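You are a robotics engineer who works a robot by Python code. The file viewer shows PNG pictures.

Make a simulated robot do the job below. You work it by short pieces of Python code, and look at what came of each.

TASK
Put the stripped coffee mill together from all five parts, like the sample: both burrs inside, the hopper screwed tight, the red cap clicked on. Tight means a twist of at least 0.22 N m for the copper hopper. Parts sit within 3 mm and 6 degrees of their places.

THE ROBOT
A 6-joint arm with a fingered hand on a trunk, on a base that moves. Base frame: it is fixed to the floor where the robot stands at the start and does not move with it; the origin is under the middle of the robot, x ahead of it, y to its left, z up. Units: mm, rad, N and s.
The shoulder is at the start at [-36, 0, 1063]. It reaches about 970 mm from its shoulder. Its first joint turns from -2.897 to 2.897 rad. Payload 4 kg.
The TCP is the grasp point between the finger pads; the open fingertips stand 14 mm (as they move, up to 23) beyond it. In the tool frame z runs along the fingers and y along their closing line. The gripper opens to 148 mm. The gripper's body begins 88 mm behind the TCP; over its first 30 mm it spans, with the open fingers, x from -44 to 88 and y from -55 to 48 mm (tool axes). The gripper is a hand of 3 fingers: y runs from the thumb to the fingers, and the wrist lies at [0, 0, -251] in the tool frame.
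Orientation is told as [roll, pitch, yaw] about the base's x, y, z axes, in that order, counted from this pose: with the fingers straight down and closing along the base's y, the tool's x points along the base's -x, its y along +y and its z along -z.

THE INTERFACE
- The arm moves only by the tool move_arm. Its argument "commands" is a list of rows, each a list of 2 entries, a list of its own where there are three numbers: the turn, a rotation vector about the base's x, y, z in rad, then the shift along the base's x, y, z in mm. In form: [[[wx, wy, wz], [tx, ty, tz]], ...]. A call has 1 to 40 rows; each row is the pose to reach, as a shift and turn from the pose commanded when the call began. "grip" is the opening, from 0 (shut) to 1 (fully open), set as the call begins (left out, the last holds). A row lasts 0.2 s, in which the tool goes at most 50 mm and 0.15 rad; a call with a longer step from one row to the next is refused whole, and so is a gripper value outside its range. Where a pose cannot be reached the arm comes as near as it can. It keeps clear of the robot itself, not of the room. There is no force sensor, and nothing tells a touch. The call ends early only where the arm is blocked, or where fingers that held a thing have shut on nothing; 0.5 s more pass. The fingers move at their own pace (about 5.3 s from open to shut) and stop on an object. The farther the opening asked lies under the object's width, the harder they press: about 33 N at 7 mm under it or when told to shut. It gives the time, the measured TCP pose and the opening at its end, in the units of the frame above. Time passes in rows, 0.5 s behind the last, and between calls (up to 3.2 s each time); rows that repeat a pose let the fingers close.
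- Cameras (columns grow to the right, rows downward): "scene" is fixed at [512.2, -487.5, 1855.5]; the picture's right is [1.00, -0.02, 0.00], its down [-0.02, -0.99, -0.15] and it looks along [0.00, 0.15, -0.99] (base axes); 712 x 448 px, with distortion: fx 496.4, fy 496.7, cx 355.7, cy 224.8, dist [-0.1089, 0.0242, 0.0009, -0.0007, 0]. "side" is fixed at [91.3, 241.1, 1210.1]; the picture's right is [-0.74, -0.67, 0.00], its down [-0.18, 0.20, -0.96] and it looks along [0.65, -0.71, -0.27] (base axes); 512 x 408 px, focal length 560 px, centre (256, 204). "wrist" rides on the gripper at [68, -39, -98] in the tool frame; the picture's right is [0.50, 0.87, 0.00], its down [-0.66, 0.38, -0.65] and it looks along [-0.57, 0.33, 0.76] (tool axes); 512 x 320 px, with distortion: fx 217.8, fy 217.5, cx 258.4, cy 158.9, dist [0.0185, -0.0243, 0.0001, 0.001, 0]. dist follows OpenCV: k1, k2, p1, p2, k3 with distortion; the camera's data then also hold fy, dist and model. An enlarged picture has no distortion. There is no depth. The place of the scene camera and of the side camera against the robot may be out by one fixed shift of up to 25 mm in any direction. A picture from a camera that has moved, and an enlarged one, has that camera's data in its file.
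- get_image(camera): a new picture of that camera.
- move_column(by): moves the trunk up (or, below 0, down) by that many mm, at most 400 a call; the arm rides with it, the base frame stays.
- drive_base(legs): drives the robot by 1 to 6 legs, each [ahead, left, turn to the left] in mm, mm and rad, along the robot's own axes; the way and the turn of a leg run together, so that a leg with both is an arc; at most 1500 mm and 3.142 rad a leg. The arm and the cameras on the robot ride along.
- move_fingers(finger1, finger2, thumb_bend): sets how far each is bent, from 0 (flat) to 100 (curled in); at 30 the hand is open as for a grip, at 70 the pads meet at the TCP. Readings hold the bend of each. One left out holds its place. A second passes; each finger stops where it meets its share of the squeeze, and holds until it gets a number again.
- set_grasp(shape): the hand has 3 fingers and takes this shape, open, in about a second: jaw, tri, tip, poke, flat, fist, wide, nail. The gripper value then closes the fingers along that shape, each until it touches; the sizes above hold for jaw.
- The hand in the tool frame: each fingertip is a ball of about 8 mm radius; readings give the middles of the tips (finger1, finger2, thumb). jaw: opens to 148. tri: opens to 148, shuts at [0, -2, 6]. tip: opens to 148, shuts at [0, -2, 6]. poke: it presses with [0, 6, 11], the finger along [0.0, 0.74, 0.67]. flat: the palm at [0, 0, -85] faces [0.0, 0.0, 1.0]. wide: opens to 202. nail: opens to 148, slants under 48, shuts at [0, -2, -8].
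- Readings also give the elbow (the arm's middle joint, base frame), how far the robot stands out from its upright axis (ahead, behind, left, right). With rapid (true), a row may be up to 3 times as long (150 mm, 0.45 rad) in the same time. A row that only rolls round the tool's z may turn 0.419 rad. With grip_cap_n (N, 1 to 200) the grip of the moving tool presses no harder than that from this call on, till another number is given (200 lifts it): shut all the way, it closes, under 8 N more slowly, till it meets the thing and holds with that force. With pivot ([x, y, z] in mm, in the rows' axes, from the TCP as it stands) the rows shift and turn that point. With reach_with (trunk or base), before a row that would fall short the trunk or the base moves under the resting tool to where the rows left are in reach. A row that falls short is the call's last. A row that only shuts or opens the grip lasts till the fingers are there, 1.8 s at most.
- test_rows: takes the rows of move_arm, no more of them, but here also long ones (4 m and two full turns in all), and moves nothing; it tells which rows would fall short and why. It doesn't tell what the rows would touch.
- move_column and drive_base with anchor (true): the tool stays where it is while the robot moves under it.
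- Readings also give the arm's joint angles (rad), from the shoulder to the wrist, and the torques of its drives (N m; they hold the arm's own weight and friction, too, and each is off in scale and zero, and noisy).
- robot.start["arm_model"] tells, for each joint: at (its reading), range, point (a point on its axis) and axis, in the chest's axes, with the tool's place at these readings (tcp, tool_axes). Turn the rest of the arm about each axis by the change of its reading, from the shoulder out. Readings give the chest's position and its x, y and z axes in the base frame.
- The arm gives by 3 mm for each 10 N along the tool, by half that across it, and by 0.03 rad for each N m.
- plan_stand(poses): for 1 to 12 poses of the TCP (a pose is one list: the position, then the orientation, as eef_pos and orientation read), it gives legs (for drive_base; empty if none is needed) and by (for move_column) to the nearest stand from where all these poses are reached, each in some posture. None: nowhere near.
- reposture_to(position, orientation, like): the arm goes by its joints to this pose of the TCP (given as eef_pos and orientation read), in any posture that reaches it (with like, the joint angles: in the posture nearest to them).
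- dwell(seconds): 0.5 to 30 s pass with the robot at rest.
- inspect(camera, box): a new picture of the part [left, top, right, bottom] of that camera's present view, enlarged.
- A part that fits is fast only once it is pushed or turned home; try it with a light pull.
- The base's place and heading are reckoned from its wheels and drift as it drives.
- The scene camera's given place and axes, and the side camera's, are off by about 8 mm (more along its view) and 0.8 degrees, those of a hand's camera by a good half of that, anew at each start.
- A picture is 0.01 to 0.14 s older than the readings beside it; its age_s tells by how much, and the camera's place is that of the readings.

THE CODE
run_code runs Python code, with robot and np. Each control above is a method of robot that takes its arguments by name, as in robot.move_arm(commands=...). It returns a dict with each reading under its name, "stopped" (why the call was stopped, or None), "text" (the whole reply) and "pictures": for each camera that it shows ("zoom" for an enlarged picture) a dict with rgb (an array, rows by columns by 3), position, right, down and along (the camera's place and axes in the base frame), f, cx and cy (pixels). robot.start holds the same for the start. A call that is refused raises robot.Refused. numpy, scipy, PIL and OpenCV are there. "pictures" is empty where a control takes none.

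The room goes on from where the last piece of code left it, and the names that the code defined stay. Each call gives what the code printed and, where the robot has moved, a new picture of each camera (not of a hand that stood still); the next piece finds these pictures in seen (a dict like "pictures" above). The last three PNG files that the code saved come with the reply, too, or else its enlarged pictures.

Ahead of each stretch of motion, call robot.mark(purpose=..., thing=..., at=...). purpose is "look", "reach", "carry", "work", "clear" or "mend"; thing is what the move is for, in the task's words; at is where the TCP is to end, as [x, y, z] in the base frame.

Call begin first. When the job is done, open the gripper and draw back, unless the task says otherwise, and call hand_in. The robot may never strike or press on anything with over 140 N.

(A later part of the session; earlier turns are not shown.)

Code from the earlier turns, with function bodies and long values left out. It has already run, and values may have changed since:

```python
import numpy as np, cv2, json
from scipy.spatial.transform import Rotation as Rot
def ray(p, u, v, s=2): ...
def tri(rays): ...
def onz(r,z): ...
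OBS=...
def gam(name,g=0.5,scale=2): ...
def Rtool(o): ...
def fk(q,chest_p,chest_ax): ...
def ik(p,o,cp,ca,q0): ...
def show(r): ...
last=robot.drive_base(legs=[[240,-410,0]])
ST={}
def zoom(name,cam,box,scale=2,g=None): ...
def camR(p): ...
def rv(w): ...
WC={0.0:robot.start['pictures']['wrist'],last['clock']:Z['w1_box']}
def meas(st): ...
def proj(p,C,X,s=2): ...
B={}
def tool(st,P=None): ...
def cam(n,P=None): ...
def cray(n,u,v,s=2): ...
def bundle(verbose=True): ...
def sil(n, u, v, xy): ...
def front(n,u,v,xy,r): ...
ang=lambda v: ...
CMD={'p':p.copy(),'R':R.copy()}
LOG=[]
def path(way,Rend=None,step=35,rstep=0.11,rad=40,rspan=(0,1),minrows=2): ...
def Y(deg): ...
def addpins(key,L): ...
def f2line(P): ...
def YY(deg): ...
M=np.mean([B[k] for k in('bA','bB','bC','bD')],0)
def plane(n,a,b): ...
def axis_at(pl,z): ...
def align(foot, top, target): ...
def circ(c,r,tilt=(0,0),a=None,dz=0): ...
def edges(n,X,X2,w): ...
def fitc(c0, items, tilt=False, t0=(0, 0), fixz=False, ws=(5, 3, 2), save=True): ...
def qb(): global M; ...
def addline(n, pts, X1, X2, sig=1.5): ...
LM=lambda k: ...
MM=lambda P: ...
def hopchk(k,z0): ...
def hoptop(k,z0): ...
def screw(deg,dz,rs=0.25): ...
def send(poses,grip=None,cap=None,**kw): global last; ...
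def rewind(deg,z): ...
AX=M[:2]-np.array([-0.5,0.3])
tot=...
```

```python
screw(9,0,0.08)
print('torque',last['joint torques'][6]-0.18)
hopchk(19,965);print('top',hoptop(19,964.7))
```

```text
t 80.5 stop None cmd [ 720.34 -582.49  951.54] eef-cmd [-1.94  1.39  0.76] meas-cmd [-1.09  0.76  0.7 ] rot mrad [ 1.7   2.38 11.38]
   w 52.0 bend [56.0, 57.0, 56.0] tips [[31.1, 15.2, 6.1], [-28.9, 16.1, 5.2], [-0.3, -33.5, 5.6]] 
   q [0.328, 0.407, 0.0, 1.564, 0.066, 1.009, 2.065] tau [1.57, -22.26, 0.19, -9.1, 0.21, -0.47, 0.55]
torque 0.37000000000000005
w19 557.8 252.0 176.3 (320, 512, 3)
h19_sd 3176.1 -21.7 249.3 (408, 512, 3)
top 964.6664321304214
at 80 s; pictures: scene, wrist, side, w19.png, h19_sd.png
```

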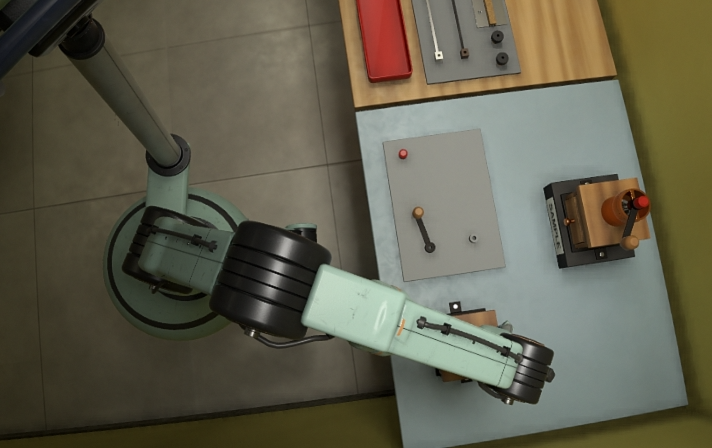

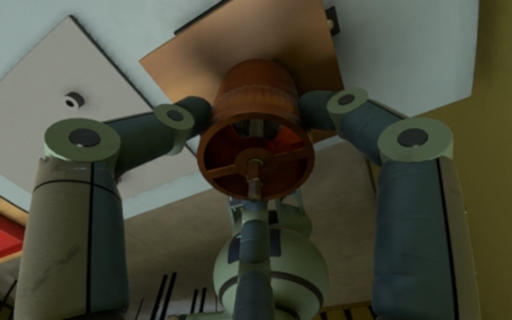

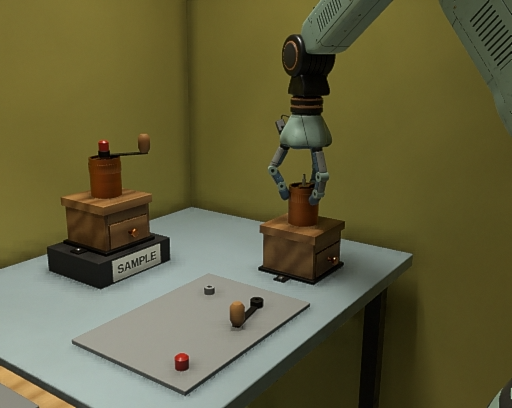

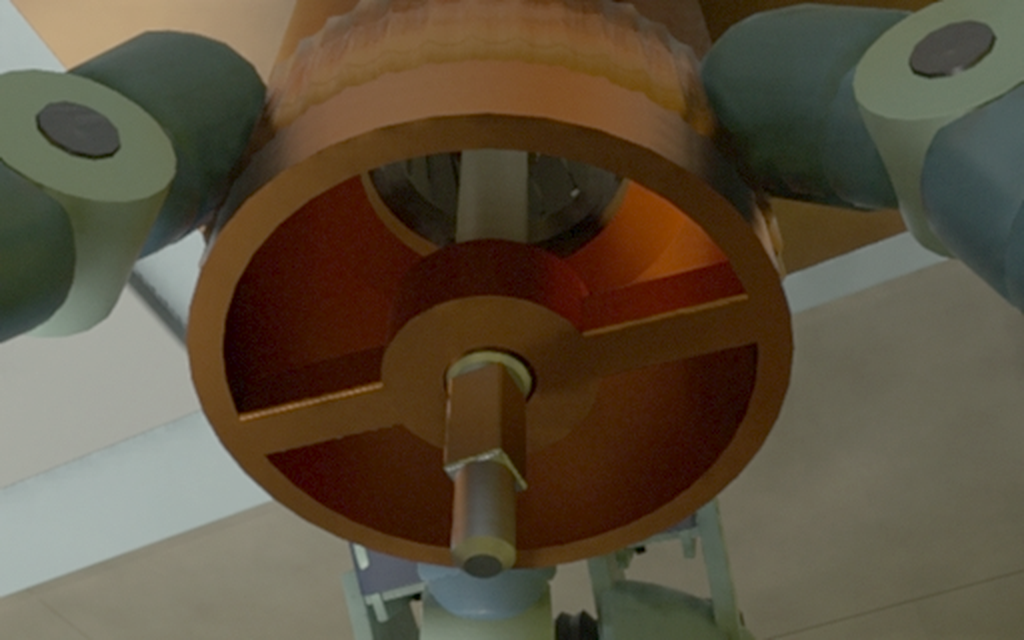

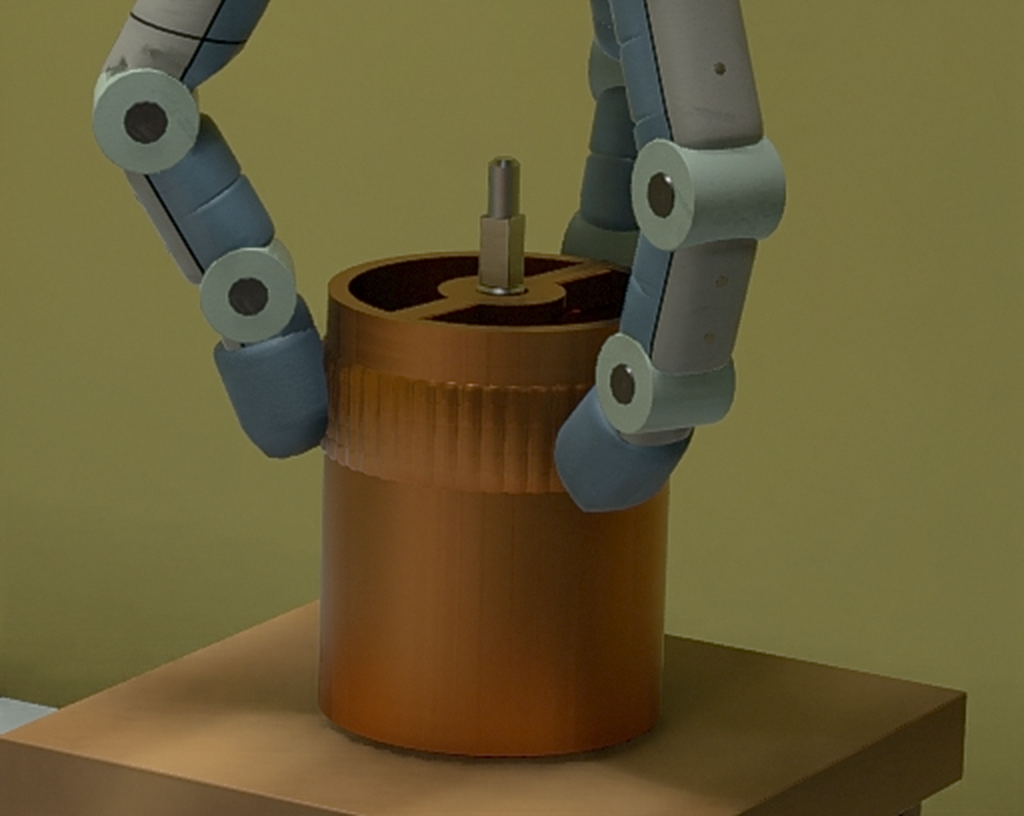

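```python
c=CMD['p'].copy()
robot.mark(purpose='clear',thing='copper hopper',at=[c[0],c[1],1020])
send([(c,CMD['R'])]+path([[c[0],c[1],1015]],step=30),grip=72/148)
T=B['hub']; print(T,B['knob'],ang(B['knob']-T)); BIAS=np.array([-0.3,0.4,0.2]); t=np.array([T[0],T[1],0])-BIAS
robot.mark(purpose='reach',thing='crank',at=[T[0],T[1],822])
send(path([[c[0],c[1],1040],t+[0,0,1000],t+[0,0,842]],YY(139.4),rad=[25,100],rspan=(.1,.8),step=34),grip=36/148)
zoom('w20','wrist',[170,40,400,200],g=0.7); zoom('h20_sd','side',[220,255,295,335],g=0.7); zoom('m20_sc','scene',[460,332,496,364],g=0.7);
```

```text
t 83.4 stop None cmd [ 720.34 -582.49 1015.  ] eef-cmd [-0.54  0.79  0.5 ] meas-cmd [-0.15  0.89  0.04] rot mrad [1.42 0.95 2.5 ]
   w 71.7 bend [50.0, 51.0, 50.0] tips [[38.1, 22.3, 5.9], [-37.4, 22.0, 5.8], [-0.4, -43.7, 6.3]] 
   q [0.333, 0.344, 0.0, 1.477, 0.063, 1.159, 2.08] tau [0.59, -18.37, 0.27, -7.28, 0.01, 0.04, 0.18]
[ 658.27 -384.58  817.7 ] [ 632.92 -312.71  843.75] 109.42782272718617
t 86.8 stop None cmd [ 658.57 -384.98  841.8 ] eef-cmd [-0.37  1.28  1.4 ] meas-cmd [0.26 1.17 1.19] rot mrad [ 2.82 -0.27 -2.34]
   w 36.5 bend [60.0, 61.0, 60.0] tips [[21.2, 12.6, 6.2], [-22.0, 13.9, 6.3], [-0.1, -25.7, 6.5]] 
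   q [-0.07, 0.394, 0.0, 1.974, -0.016, 0.599, 2.356] tau [-0.2, -16.65, 0.43, -5.02, -0.01, -0.05, 0.13]
w20 435.8 203.0 237.7 (320, 512, 3)
h20_sd 2858.5 248.3 -260.1 (408, 512, 3)
m20_sc 6678.9 -1313.7 -1454.6 (449, 712, 3)
at 87 s; pictures: scene, wrist, side, w20.png, h20_sd.png, m20_sc.png
```

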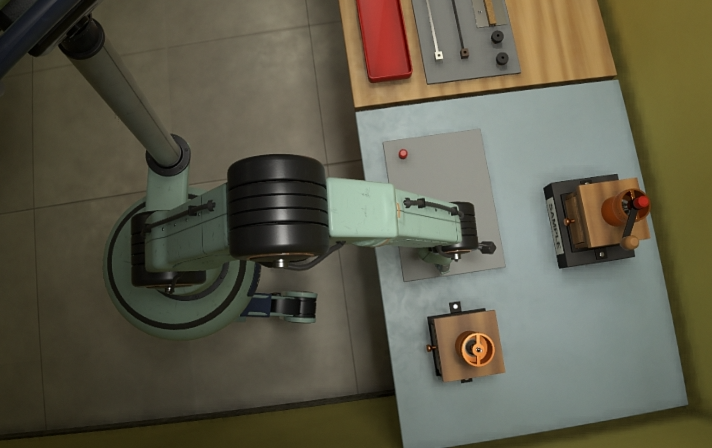

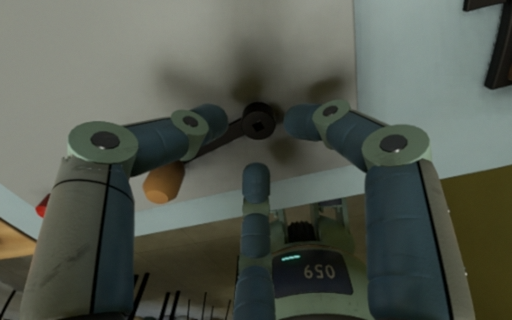

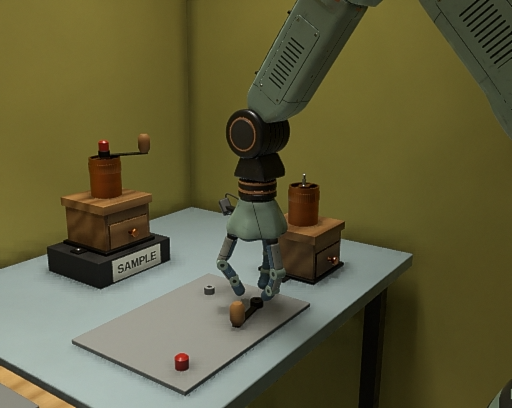

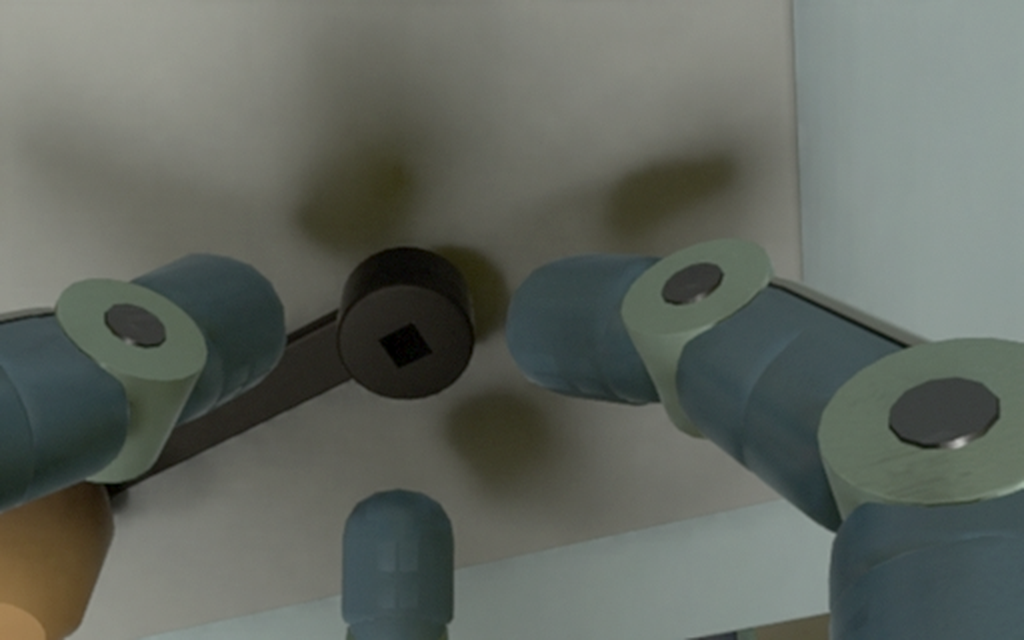

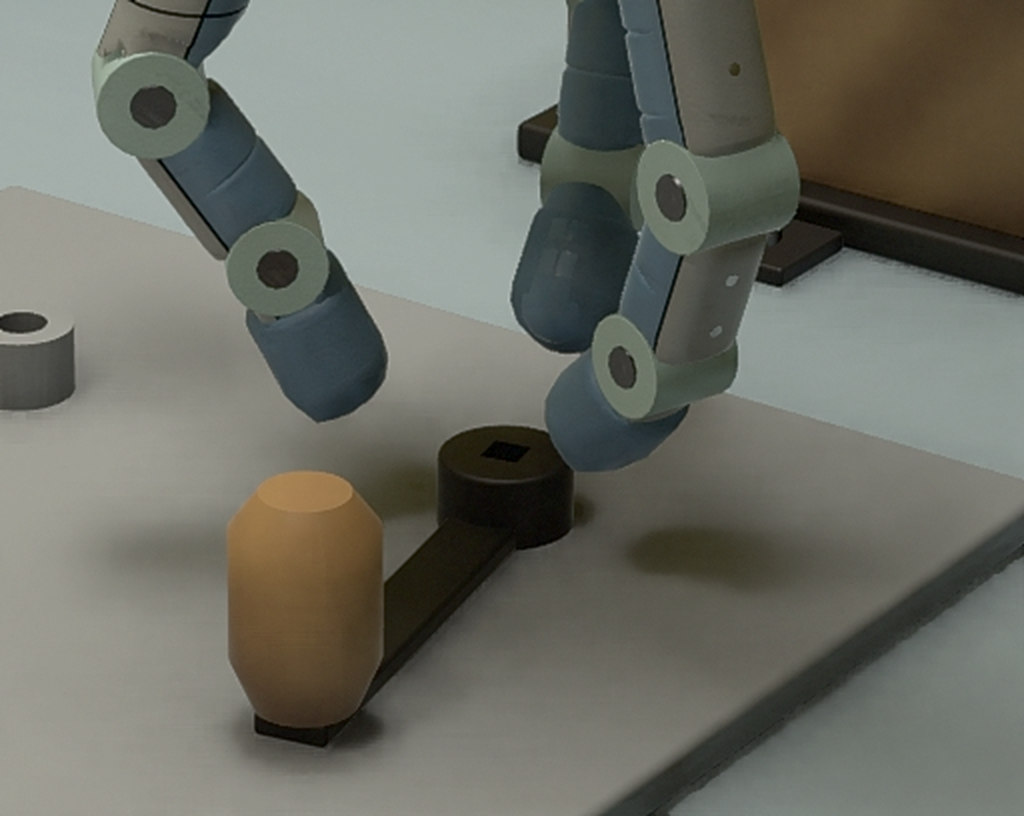

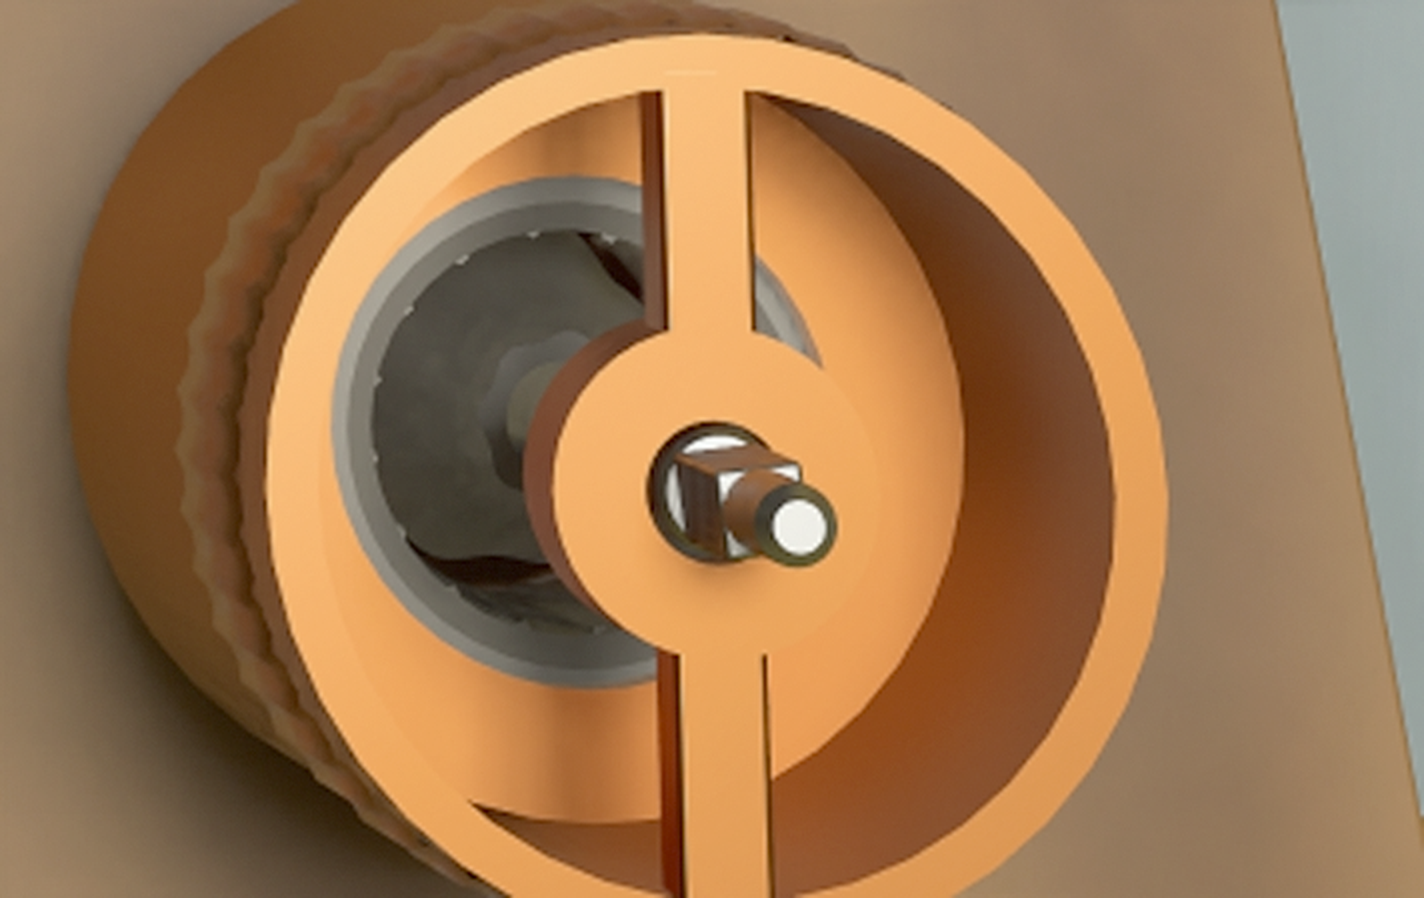

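```python
OBS['hub']+=[('w20',405.5,344.5)]
addpins('pin20t',[('h20_sd',153,107,270,-1,0),('h20_sd',278,269,270,-1,1),('w20',135,325,270,1,1)])
addpins('pin20',[('h20_sd',671,197,150,1,0),('h20_sd',622,367,150,1,1),('w20',944,410,30,-1,0),('w20',692,282,30,-1,1)])
qb(); print(B['hub'])
p,R=tool(last)
def onfinger(n,u,v,an):
    an=np.radians(an);p,R=tool(ST[n]);nn=R@[-np.sin(an),np.cos(an),0];o,d=cray(n,u,v);X=o+d*((p-o)@nn)/(d@nn);q=R.T@(X-p);return np.array([np.hypot(q[0],q[1]),q[2]])
for uv in((321,422),(350,412),(380,385),(387,362),(381,338)):print('thumb',uv,onfinger('h20_sd',*uv,270))
for uv in((683,571),(660,555),(646,530),(644,500),(650,470)):print('f1 (ring grip)',uv,onfinger('h7_sd',*uv,30))
for uv in((759,409),(730,397),(705,370),(698,345),(704,320)):print('f1 (62)',uv,onfinger('h6_sd',*uv,30))
q=[onz(cray('m20_sc',*uv),977.3) for uv in((726,559),(718,471),(799,463))];print('square',ang(q[1]-q[0]),ang(q[2]-q[1]),ang(q[2]-q[0])-45,np.linalg.norm(q[0]-q[1]))
q=[onz(cray('w19',*uv),977.3) for uv in((445,470),(501,447),(527,487))];print('square',ang(q[1]-q[0]),ang(q[2]-q[1]),ang(q[2]-q[0])-45,np.linalg.norm(q[0]-q[1]))
zoom('m20_sd','side',[285,165,325,205],g=0.7);
```

```text
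cost 32.25956970479621 166
  res cap w0 [-3.22  1.26]
mill [ 719.85 -582.17  890.65]
tool [ 658.62 -383.52  842.25] [0.05 1.46 0.45] [ 2.72 -0.37 -2.4 ]
[ 658.33 -384.63  817.82]
thumb (321, 422) [28.7  17.74]
thumb (350, 412) [24.07 16.21]
thumb (380, 385) [19.29 11.76]
thumb (387, 362) [18.19  7.84]
thumb (381, 338) [19.17  3.67]
f1 (ring grip) (683, 571) [25.4  18.65]
f1 (ring grip) (660, 555) [21.83 15.73]
f1 (ring grip) (646, 530) [19.71 11.29]
f1 (ring grip) (644, 500) [19.49  6.06]
f1 (ring grip) (650, 470) [20.53  0.88]
f1 (62) (759, 409) [40.31 19.71]
f1 (62) (730, 397) [35.83 17.45]
f1 (62) (705, 370) [32.06 12.65]
f1 (62) (698, 345) [31.09  8.32]
f1 (62) (704, 320) [32.15  4.09]
square 92.8315717451616 5.260857639865056 5.520236467987544 5.474311312345775
square -78.62864364164928 -174.8022732651821 -170.80490709265644 5.777023896286685
m20_sd 5717.0 -243.8 397.8 (408, 512, 3)
at 87 s; pictures: m20_sd.png
```

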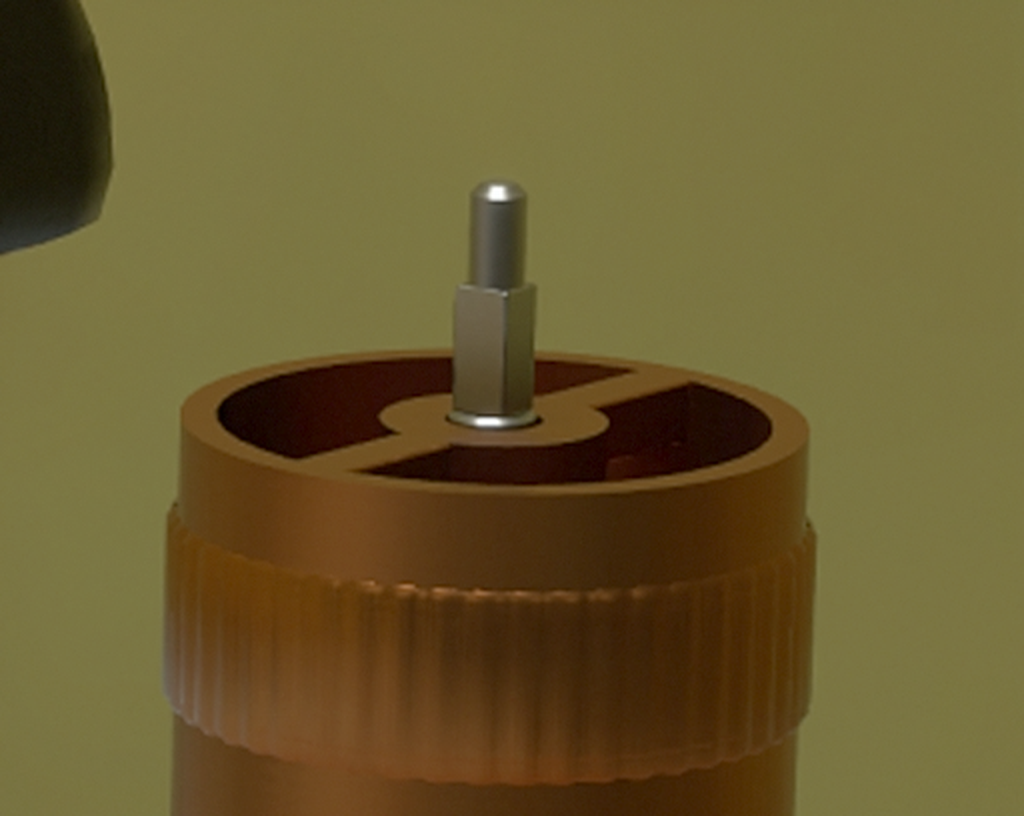

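```python
T=B['hub']
send(path([CMD['p']+[T[0],T[1],823.2]-p],step=8),grip=30/148)
send([(CMD['p'],CMD['R'])],grip=0,cap=14)
zoom('w21','wrist',[130,80,340,230],g=0.6); zoom('h21_sd','side',[220,265,290,335],g=0.7);
```

```text
t 88.1 stop None cmd [ 658.28 -386.09  822.75] eef-cmd [-0.58 -0.61  1.05] meas-cmd [ 0.24 -0.53  0.36] rot mrad [ 2.74 -0.71 -2.37]
   w 29.5 bend [62.0, 62.0, 62.0] tips [[19.1, 13.2, 6.8], [-20.3, 10.7, 6.1], [-0.4, -21.7, 5.6]] 
   q [-0.065, 0.433, 0.0, 1.981, -0.016, 0.553, 2.351] tau [-0.76, -16.83, 0.08, -5.13, -0.09, 0.03, 0.17]
t 89.3 stop None cmd [ 658.28 -386.09  822.75] eef-cmd [-0.48 -0.41  1.05] meas-cmd [ 0.35 -0.39  0.4 ] rot mrad [ 2.71 -0.82 -2.26]
   w 17.7 bend [66.0, 66.0, 65.0] tips [[13.7, 7.0, 4.7], [-13.3, 7.6, 5.0], [-0.5, -15.1, 4.9]] 
   q [-0.065, 0.433, 0.0, 1.981, -0.016, 0.553, 2.351] tau [-0.29, -17.29, 0.26, -5.0, 0.01, 0.02, 0.16]
w21 465.0 305.9 168.2 (320, 512, 3)
h21_sd 3266.8 261.8 -355.5 (408, 512, 3)
at 89 s; pictures: scene, wrist, side, w21.png, h21_sd.png
```

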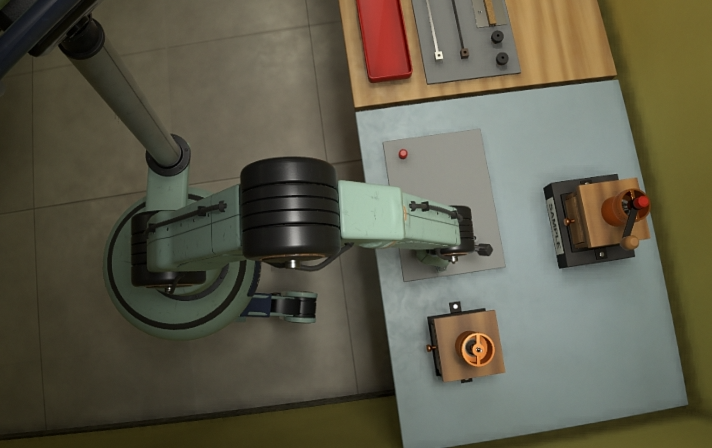

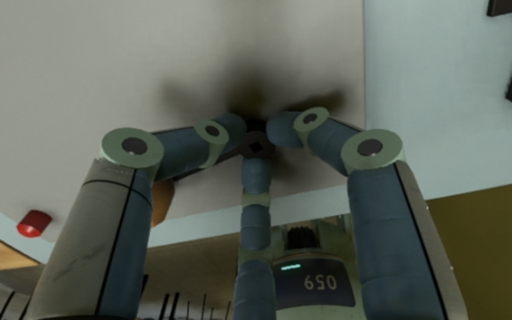

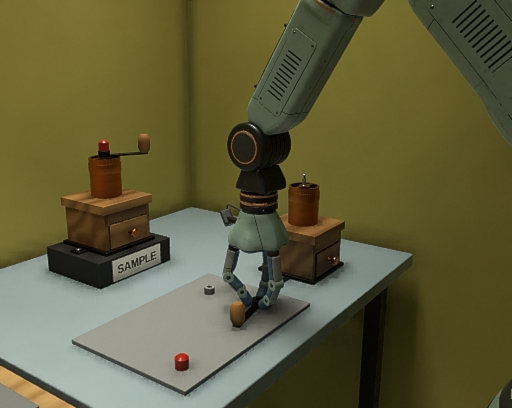

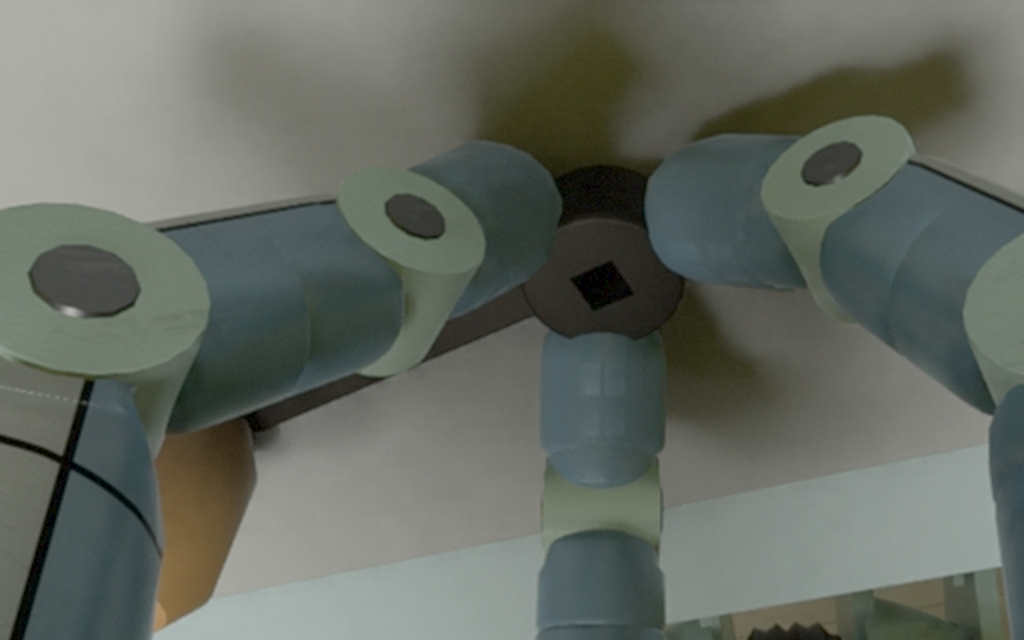

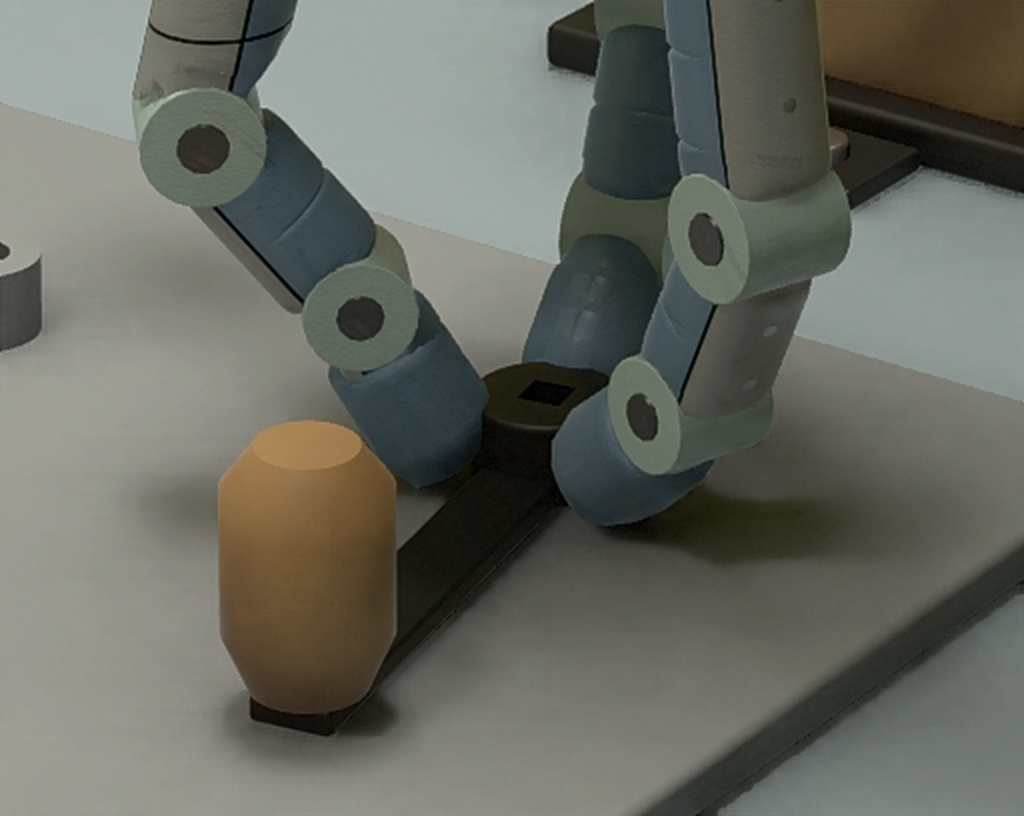

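```python
robot.mark(purpose='carry',thing='crank',at=[M[0],M[1],983])
send(path([CMD['p']+[0,0,20]],step=8))
zoom('w22','wrist',[130,80,340,230],g=0.6); zoom('h22_sd','side',[220,255,290,325],g=0.7);
```

```text
t 90.6 stop None cmd [ 658.28 -386.09  842.75] eef-cmd [0.82 1.89 1.65] meas-cmd [1.27 1.28 1.71] rot mrad [ 2.02 -0.47 -2.71]
   w 17.2 bend [66.0, 66.0, 65.0] tips [[14.3, 8.2, 5.4], [-13.3, 7.6, 5.0], [-0.5, -15.1, 4.9]] 
   q [-0.068, 0.389, 0.0, 1.976, -0.017, 0.602, 2.354] tau [-0.68, -17.07, 0.26, -5.48, -0.03, 0.14, 0.18]
w22 465.0 305.9 168.2 (320, 512, 3)
h22_sd 3266.8 261.8 -297.3 (408, 512, 3)
at 91 s; pictures: scene, wrist, side, w22.png, h22_sd.png
```

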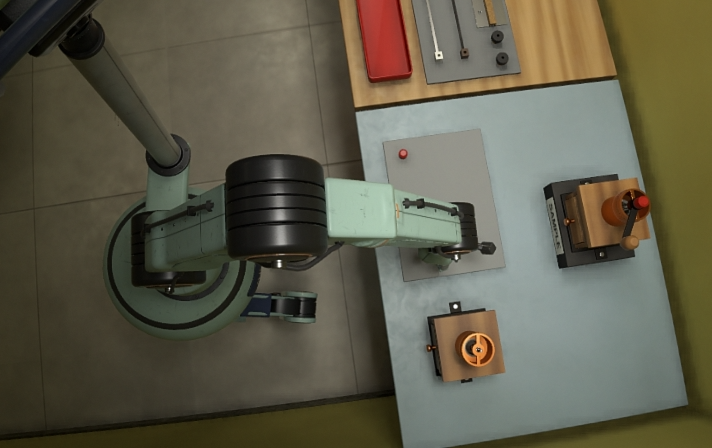

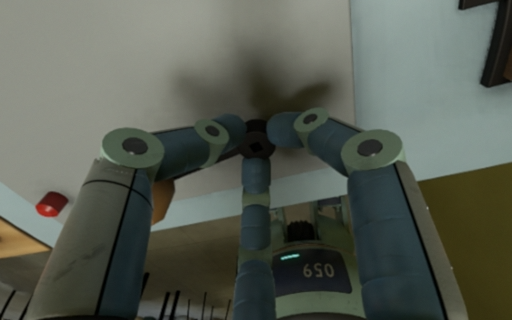

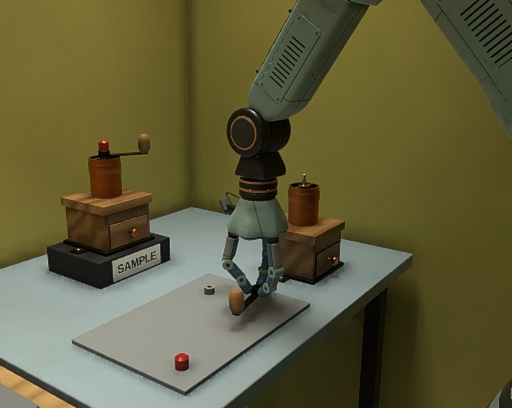

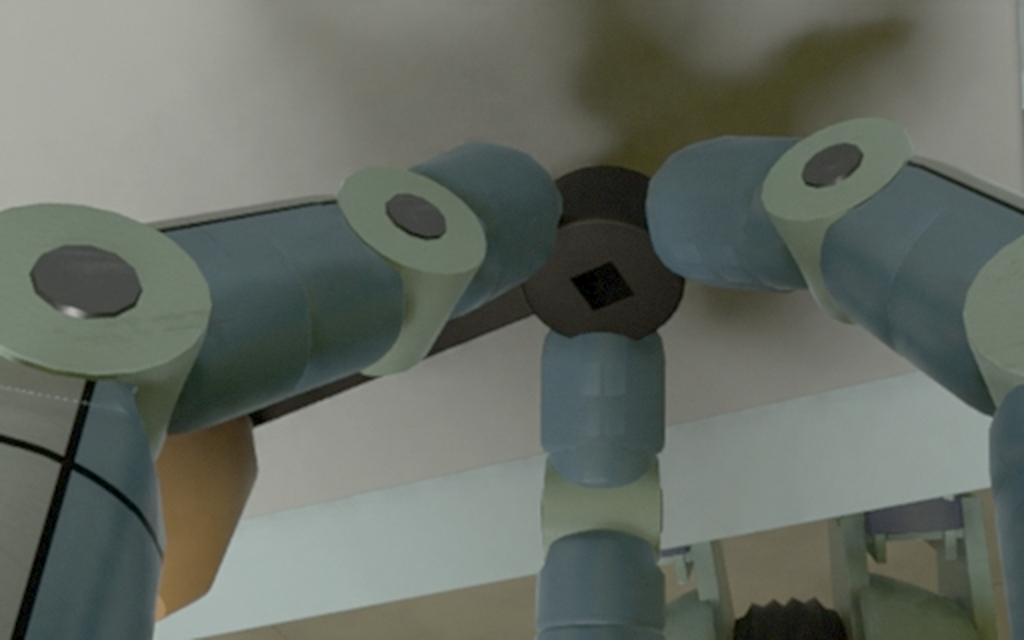

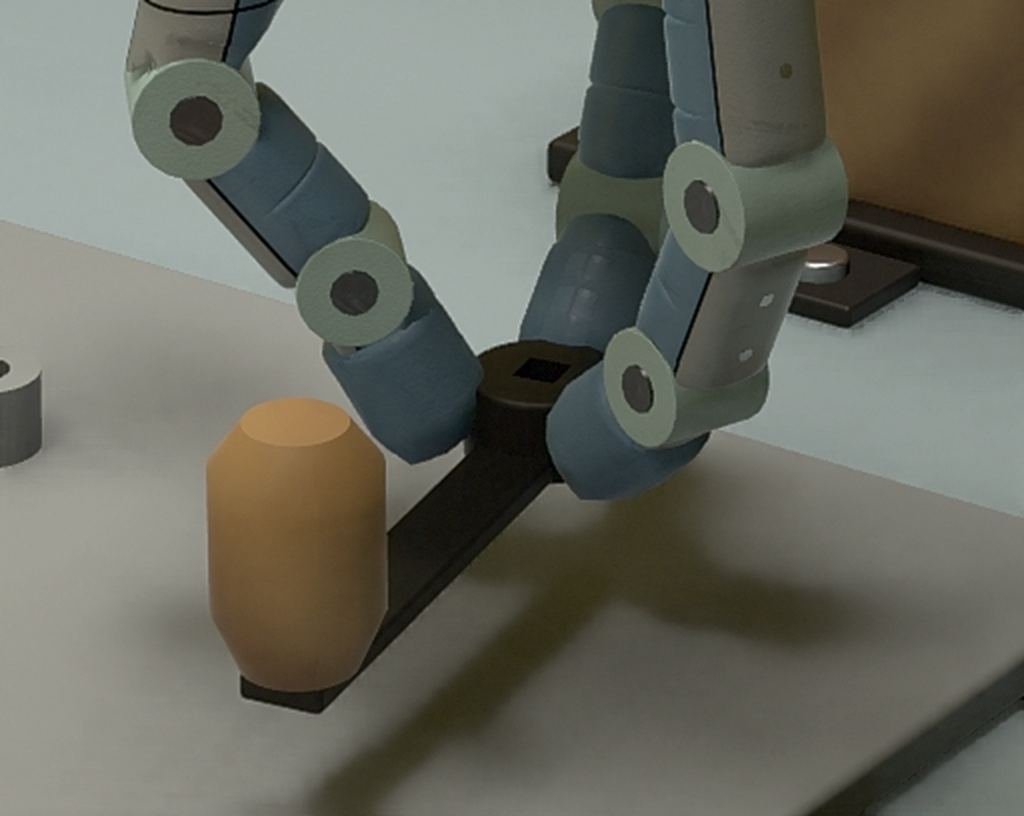

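```python
DK=B['knob']-B['hub']; LK=np.linalg.norm(DK); EL0=np.arcsin(DK[2]/LK)
def crankpose(H,n,u,v):
    o,d=cray(n,u,v);b=(o-H)@d;t=-b-np.sqrt(b*b-((o-H)@(o-H)-LK**2));K=o+t*d
    return ang(K-H),np.degrees(np.arcsin((K-H)[2]/LK)-EL0)
H,e=tri([cray('h22_sd',543,370),cray('w22',602.5,286)]); a,tl=crankpose(H,'h22_sd',295.5,422)
p,R=tool(last);print(H,e,a,tl,R.T@(H-p))
BIAS=np.array([-0.3,0.3,0.0]); m=np.array([B['stip'][0],B['stip'][1],0])-BIAS; c=CMD['p'].copy()
send(path([[c[0],c[1],1040],m+[0,0,1040],m+[0,0,1009.5]],rv([0,0,np.radians(95-a)])@CMD['R'],rad=[110,28],rspan=(.1,.8),step=28))
zoom('w23','wrist',[110,10,400,230],g=0.7);zoom('w23b','wrist',[205,80,310,170],g=0.55); zoom('h23_sd','side',[270,143,330,198],g=0.65);
```

```text
[ 657.77 -384.99  839.84] [0.42 0.42] 108.16481875125116 -1.845288397471924 [-1.23  1.31  4.62]
t 95.0 stop None cmd [ 720.27 -582.34 1009.5 ] eef-cmd [-0.57  0.54 -0.1 ] meas-cmd [-0.89 -0.36 -0.15] rot mrad [-0.59  3.45  2.4 ]
   w 17.4 bend [66.0, 66.0, 65.0] tips [[13.0, 7.0, 5.1], [-13.9, 8.0, 6.6], [-0.5, -15.1, 4.9]] 
   q [0.333, 0.351, 0.0, 1.484, 0.061, 1.147, 2.145] tau [1.05, -17.95, 0.0, -7.39, 0.01, 0.13, 0.12]
w23 315.4 261.5 217.0 (320, 512, 3)
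w23b 775.0 259.3 280.4 (320, 512, 3)
h23_sd 4157.8 -70.4 452.5 (408, 512, 3)
at 95 s; pictures: scene, wrist, side, w23.png, w23b.png, h23_sd.png
```

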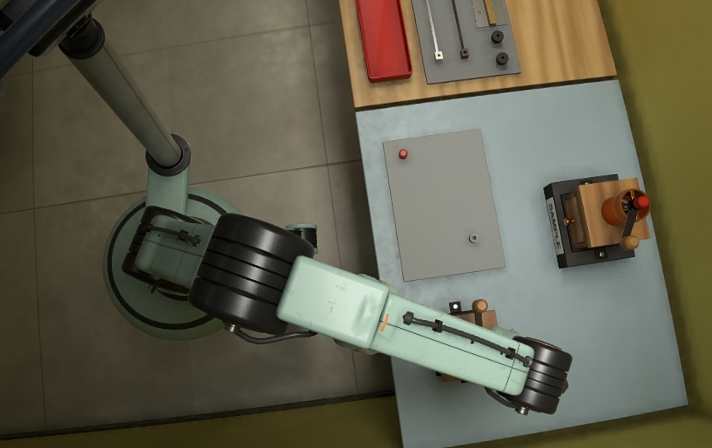

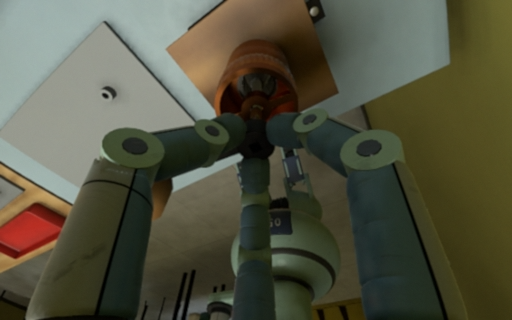

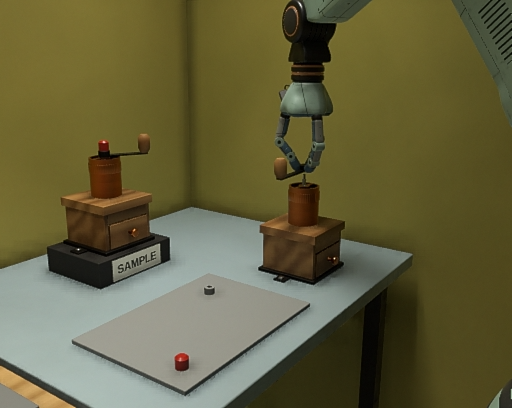

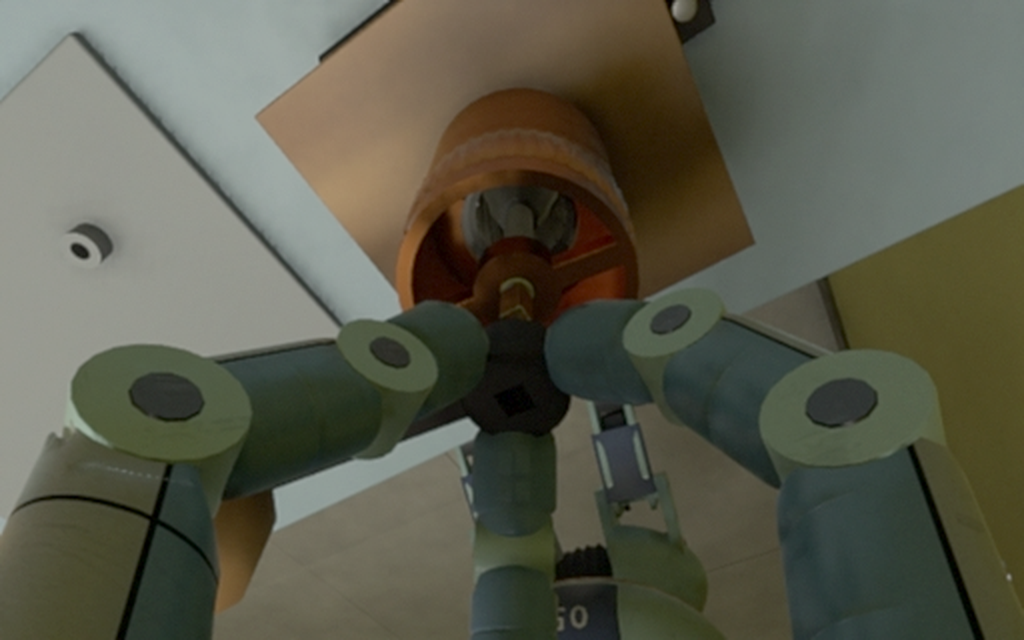

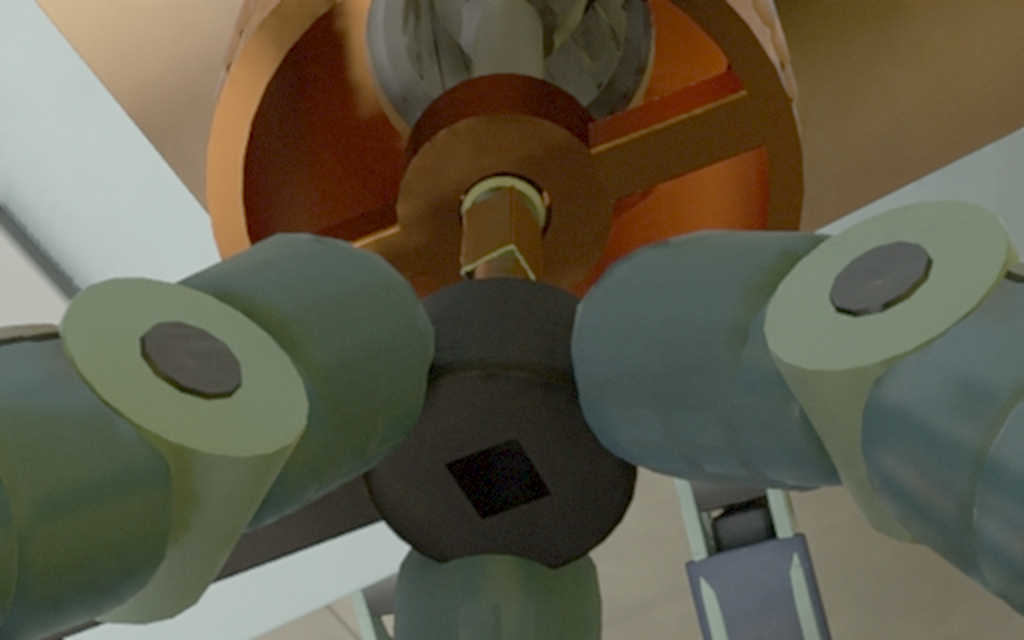

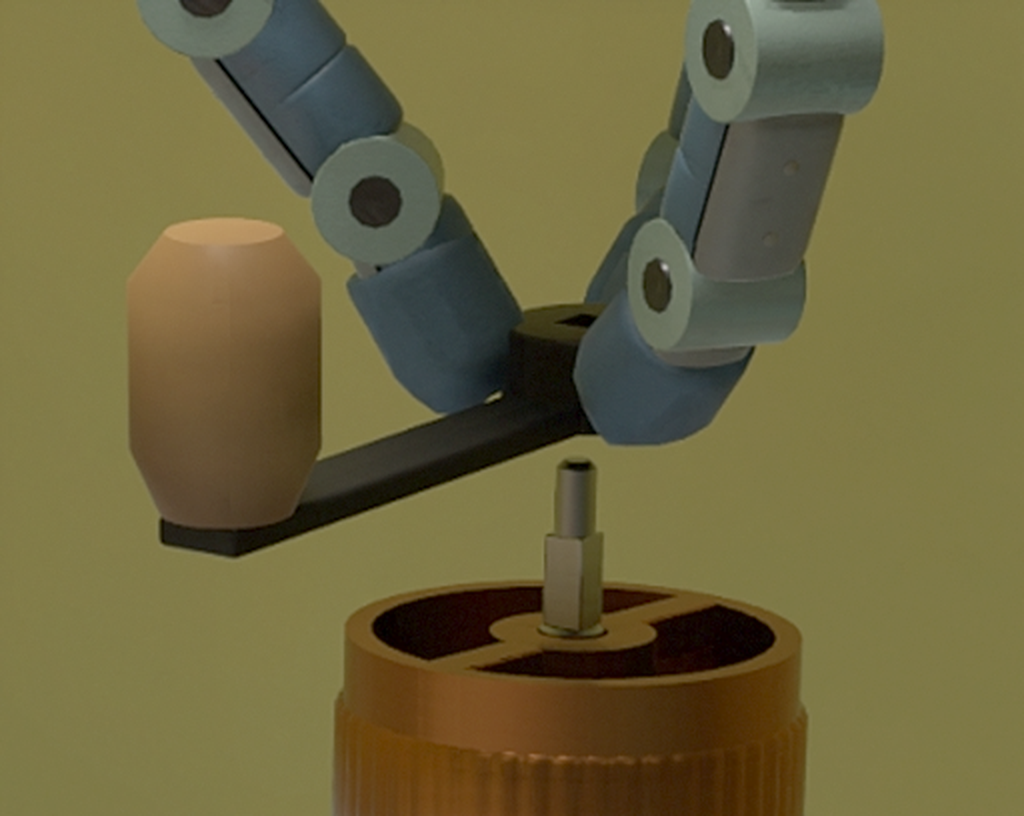

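```python
OBS['bB']+=[('w23',256,117)];OBS['bD']+=[('w23',756,243)]
OBS['htop']=[('m20_sc',717,492),('m20_sd',493,420),('w23b',505,208)]
qb()
x=fitc([M[0],M[1],964.7],[('w23b',29,0,(25,75)),('w23b',29,0,(235,290)),('w23',25.6,0,(260,420)),('w23b',10.5,0,(260,420))],fixz=True,save=False); print(B['htop'])
zoom('k23_sc','scene',[462,290,498,322],g=0.7)
zoom('w23c','wrist',[135,125,285,235],g=0.5)
zoom('h23b_sd','side',[292,155,322,185],g=0.45);
```

```text
cost 34.36839506137346 173
  res cap w0 [-3.18  1.3 ]
mill [ 719.88 -582.33  890.67]
tool [ 719.28 -582.16 1009.6 ] [-0.99  0.18  0.1 ] [-0.2   3.07  2.25]
fit [ 719.55 -582.1   964.7 ] tilt deg [0. 0.] [('w23b', 29, 1.08, 1.08, 16), ('w23b', 29, 0.7, 0.7, 16), ('w23', 25.6, -0.11, 0.31, 49), ('w23b', 10.5, -0.02, 0.21, 50)]
[ 719.94 -582.31  964.64]
k23_sc 6804.3 -1366.1 -899.3 (449, 712, 3)
w23c 633.8 396.5 98.7 (320, 512, 3)
h23b_sd 7622.6 -437.6 666.4 (408, 512, 3)
at 95 s; pictures: k23_sc.png, w23c.png, h23b_sd.png
```

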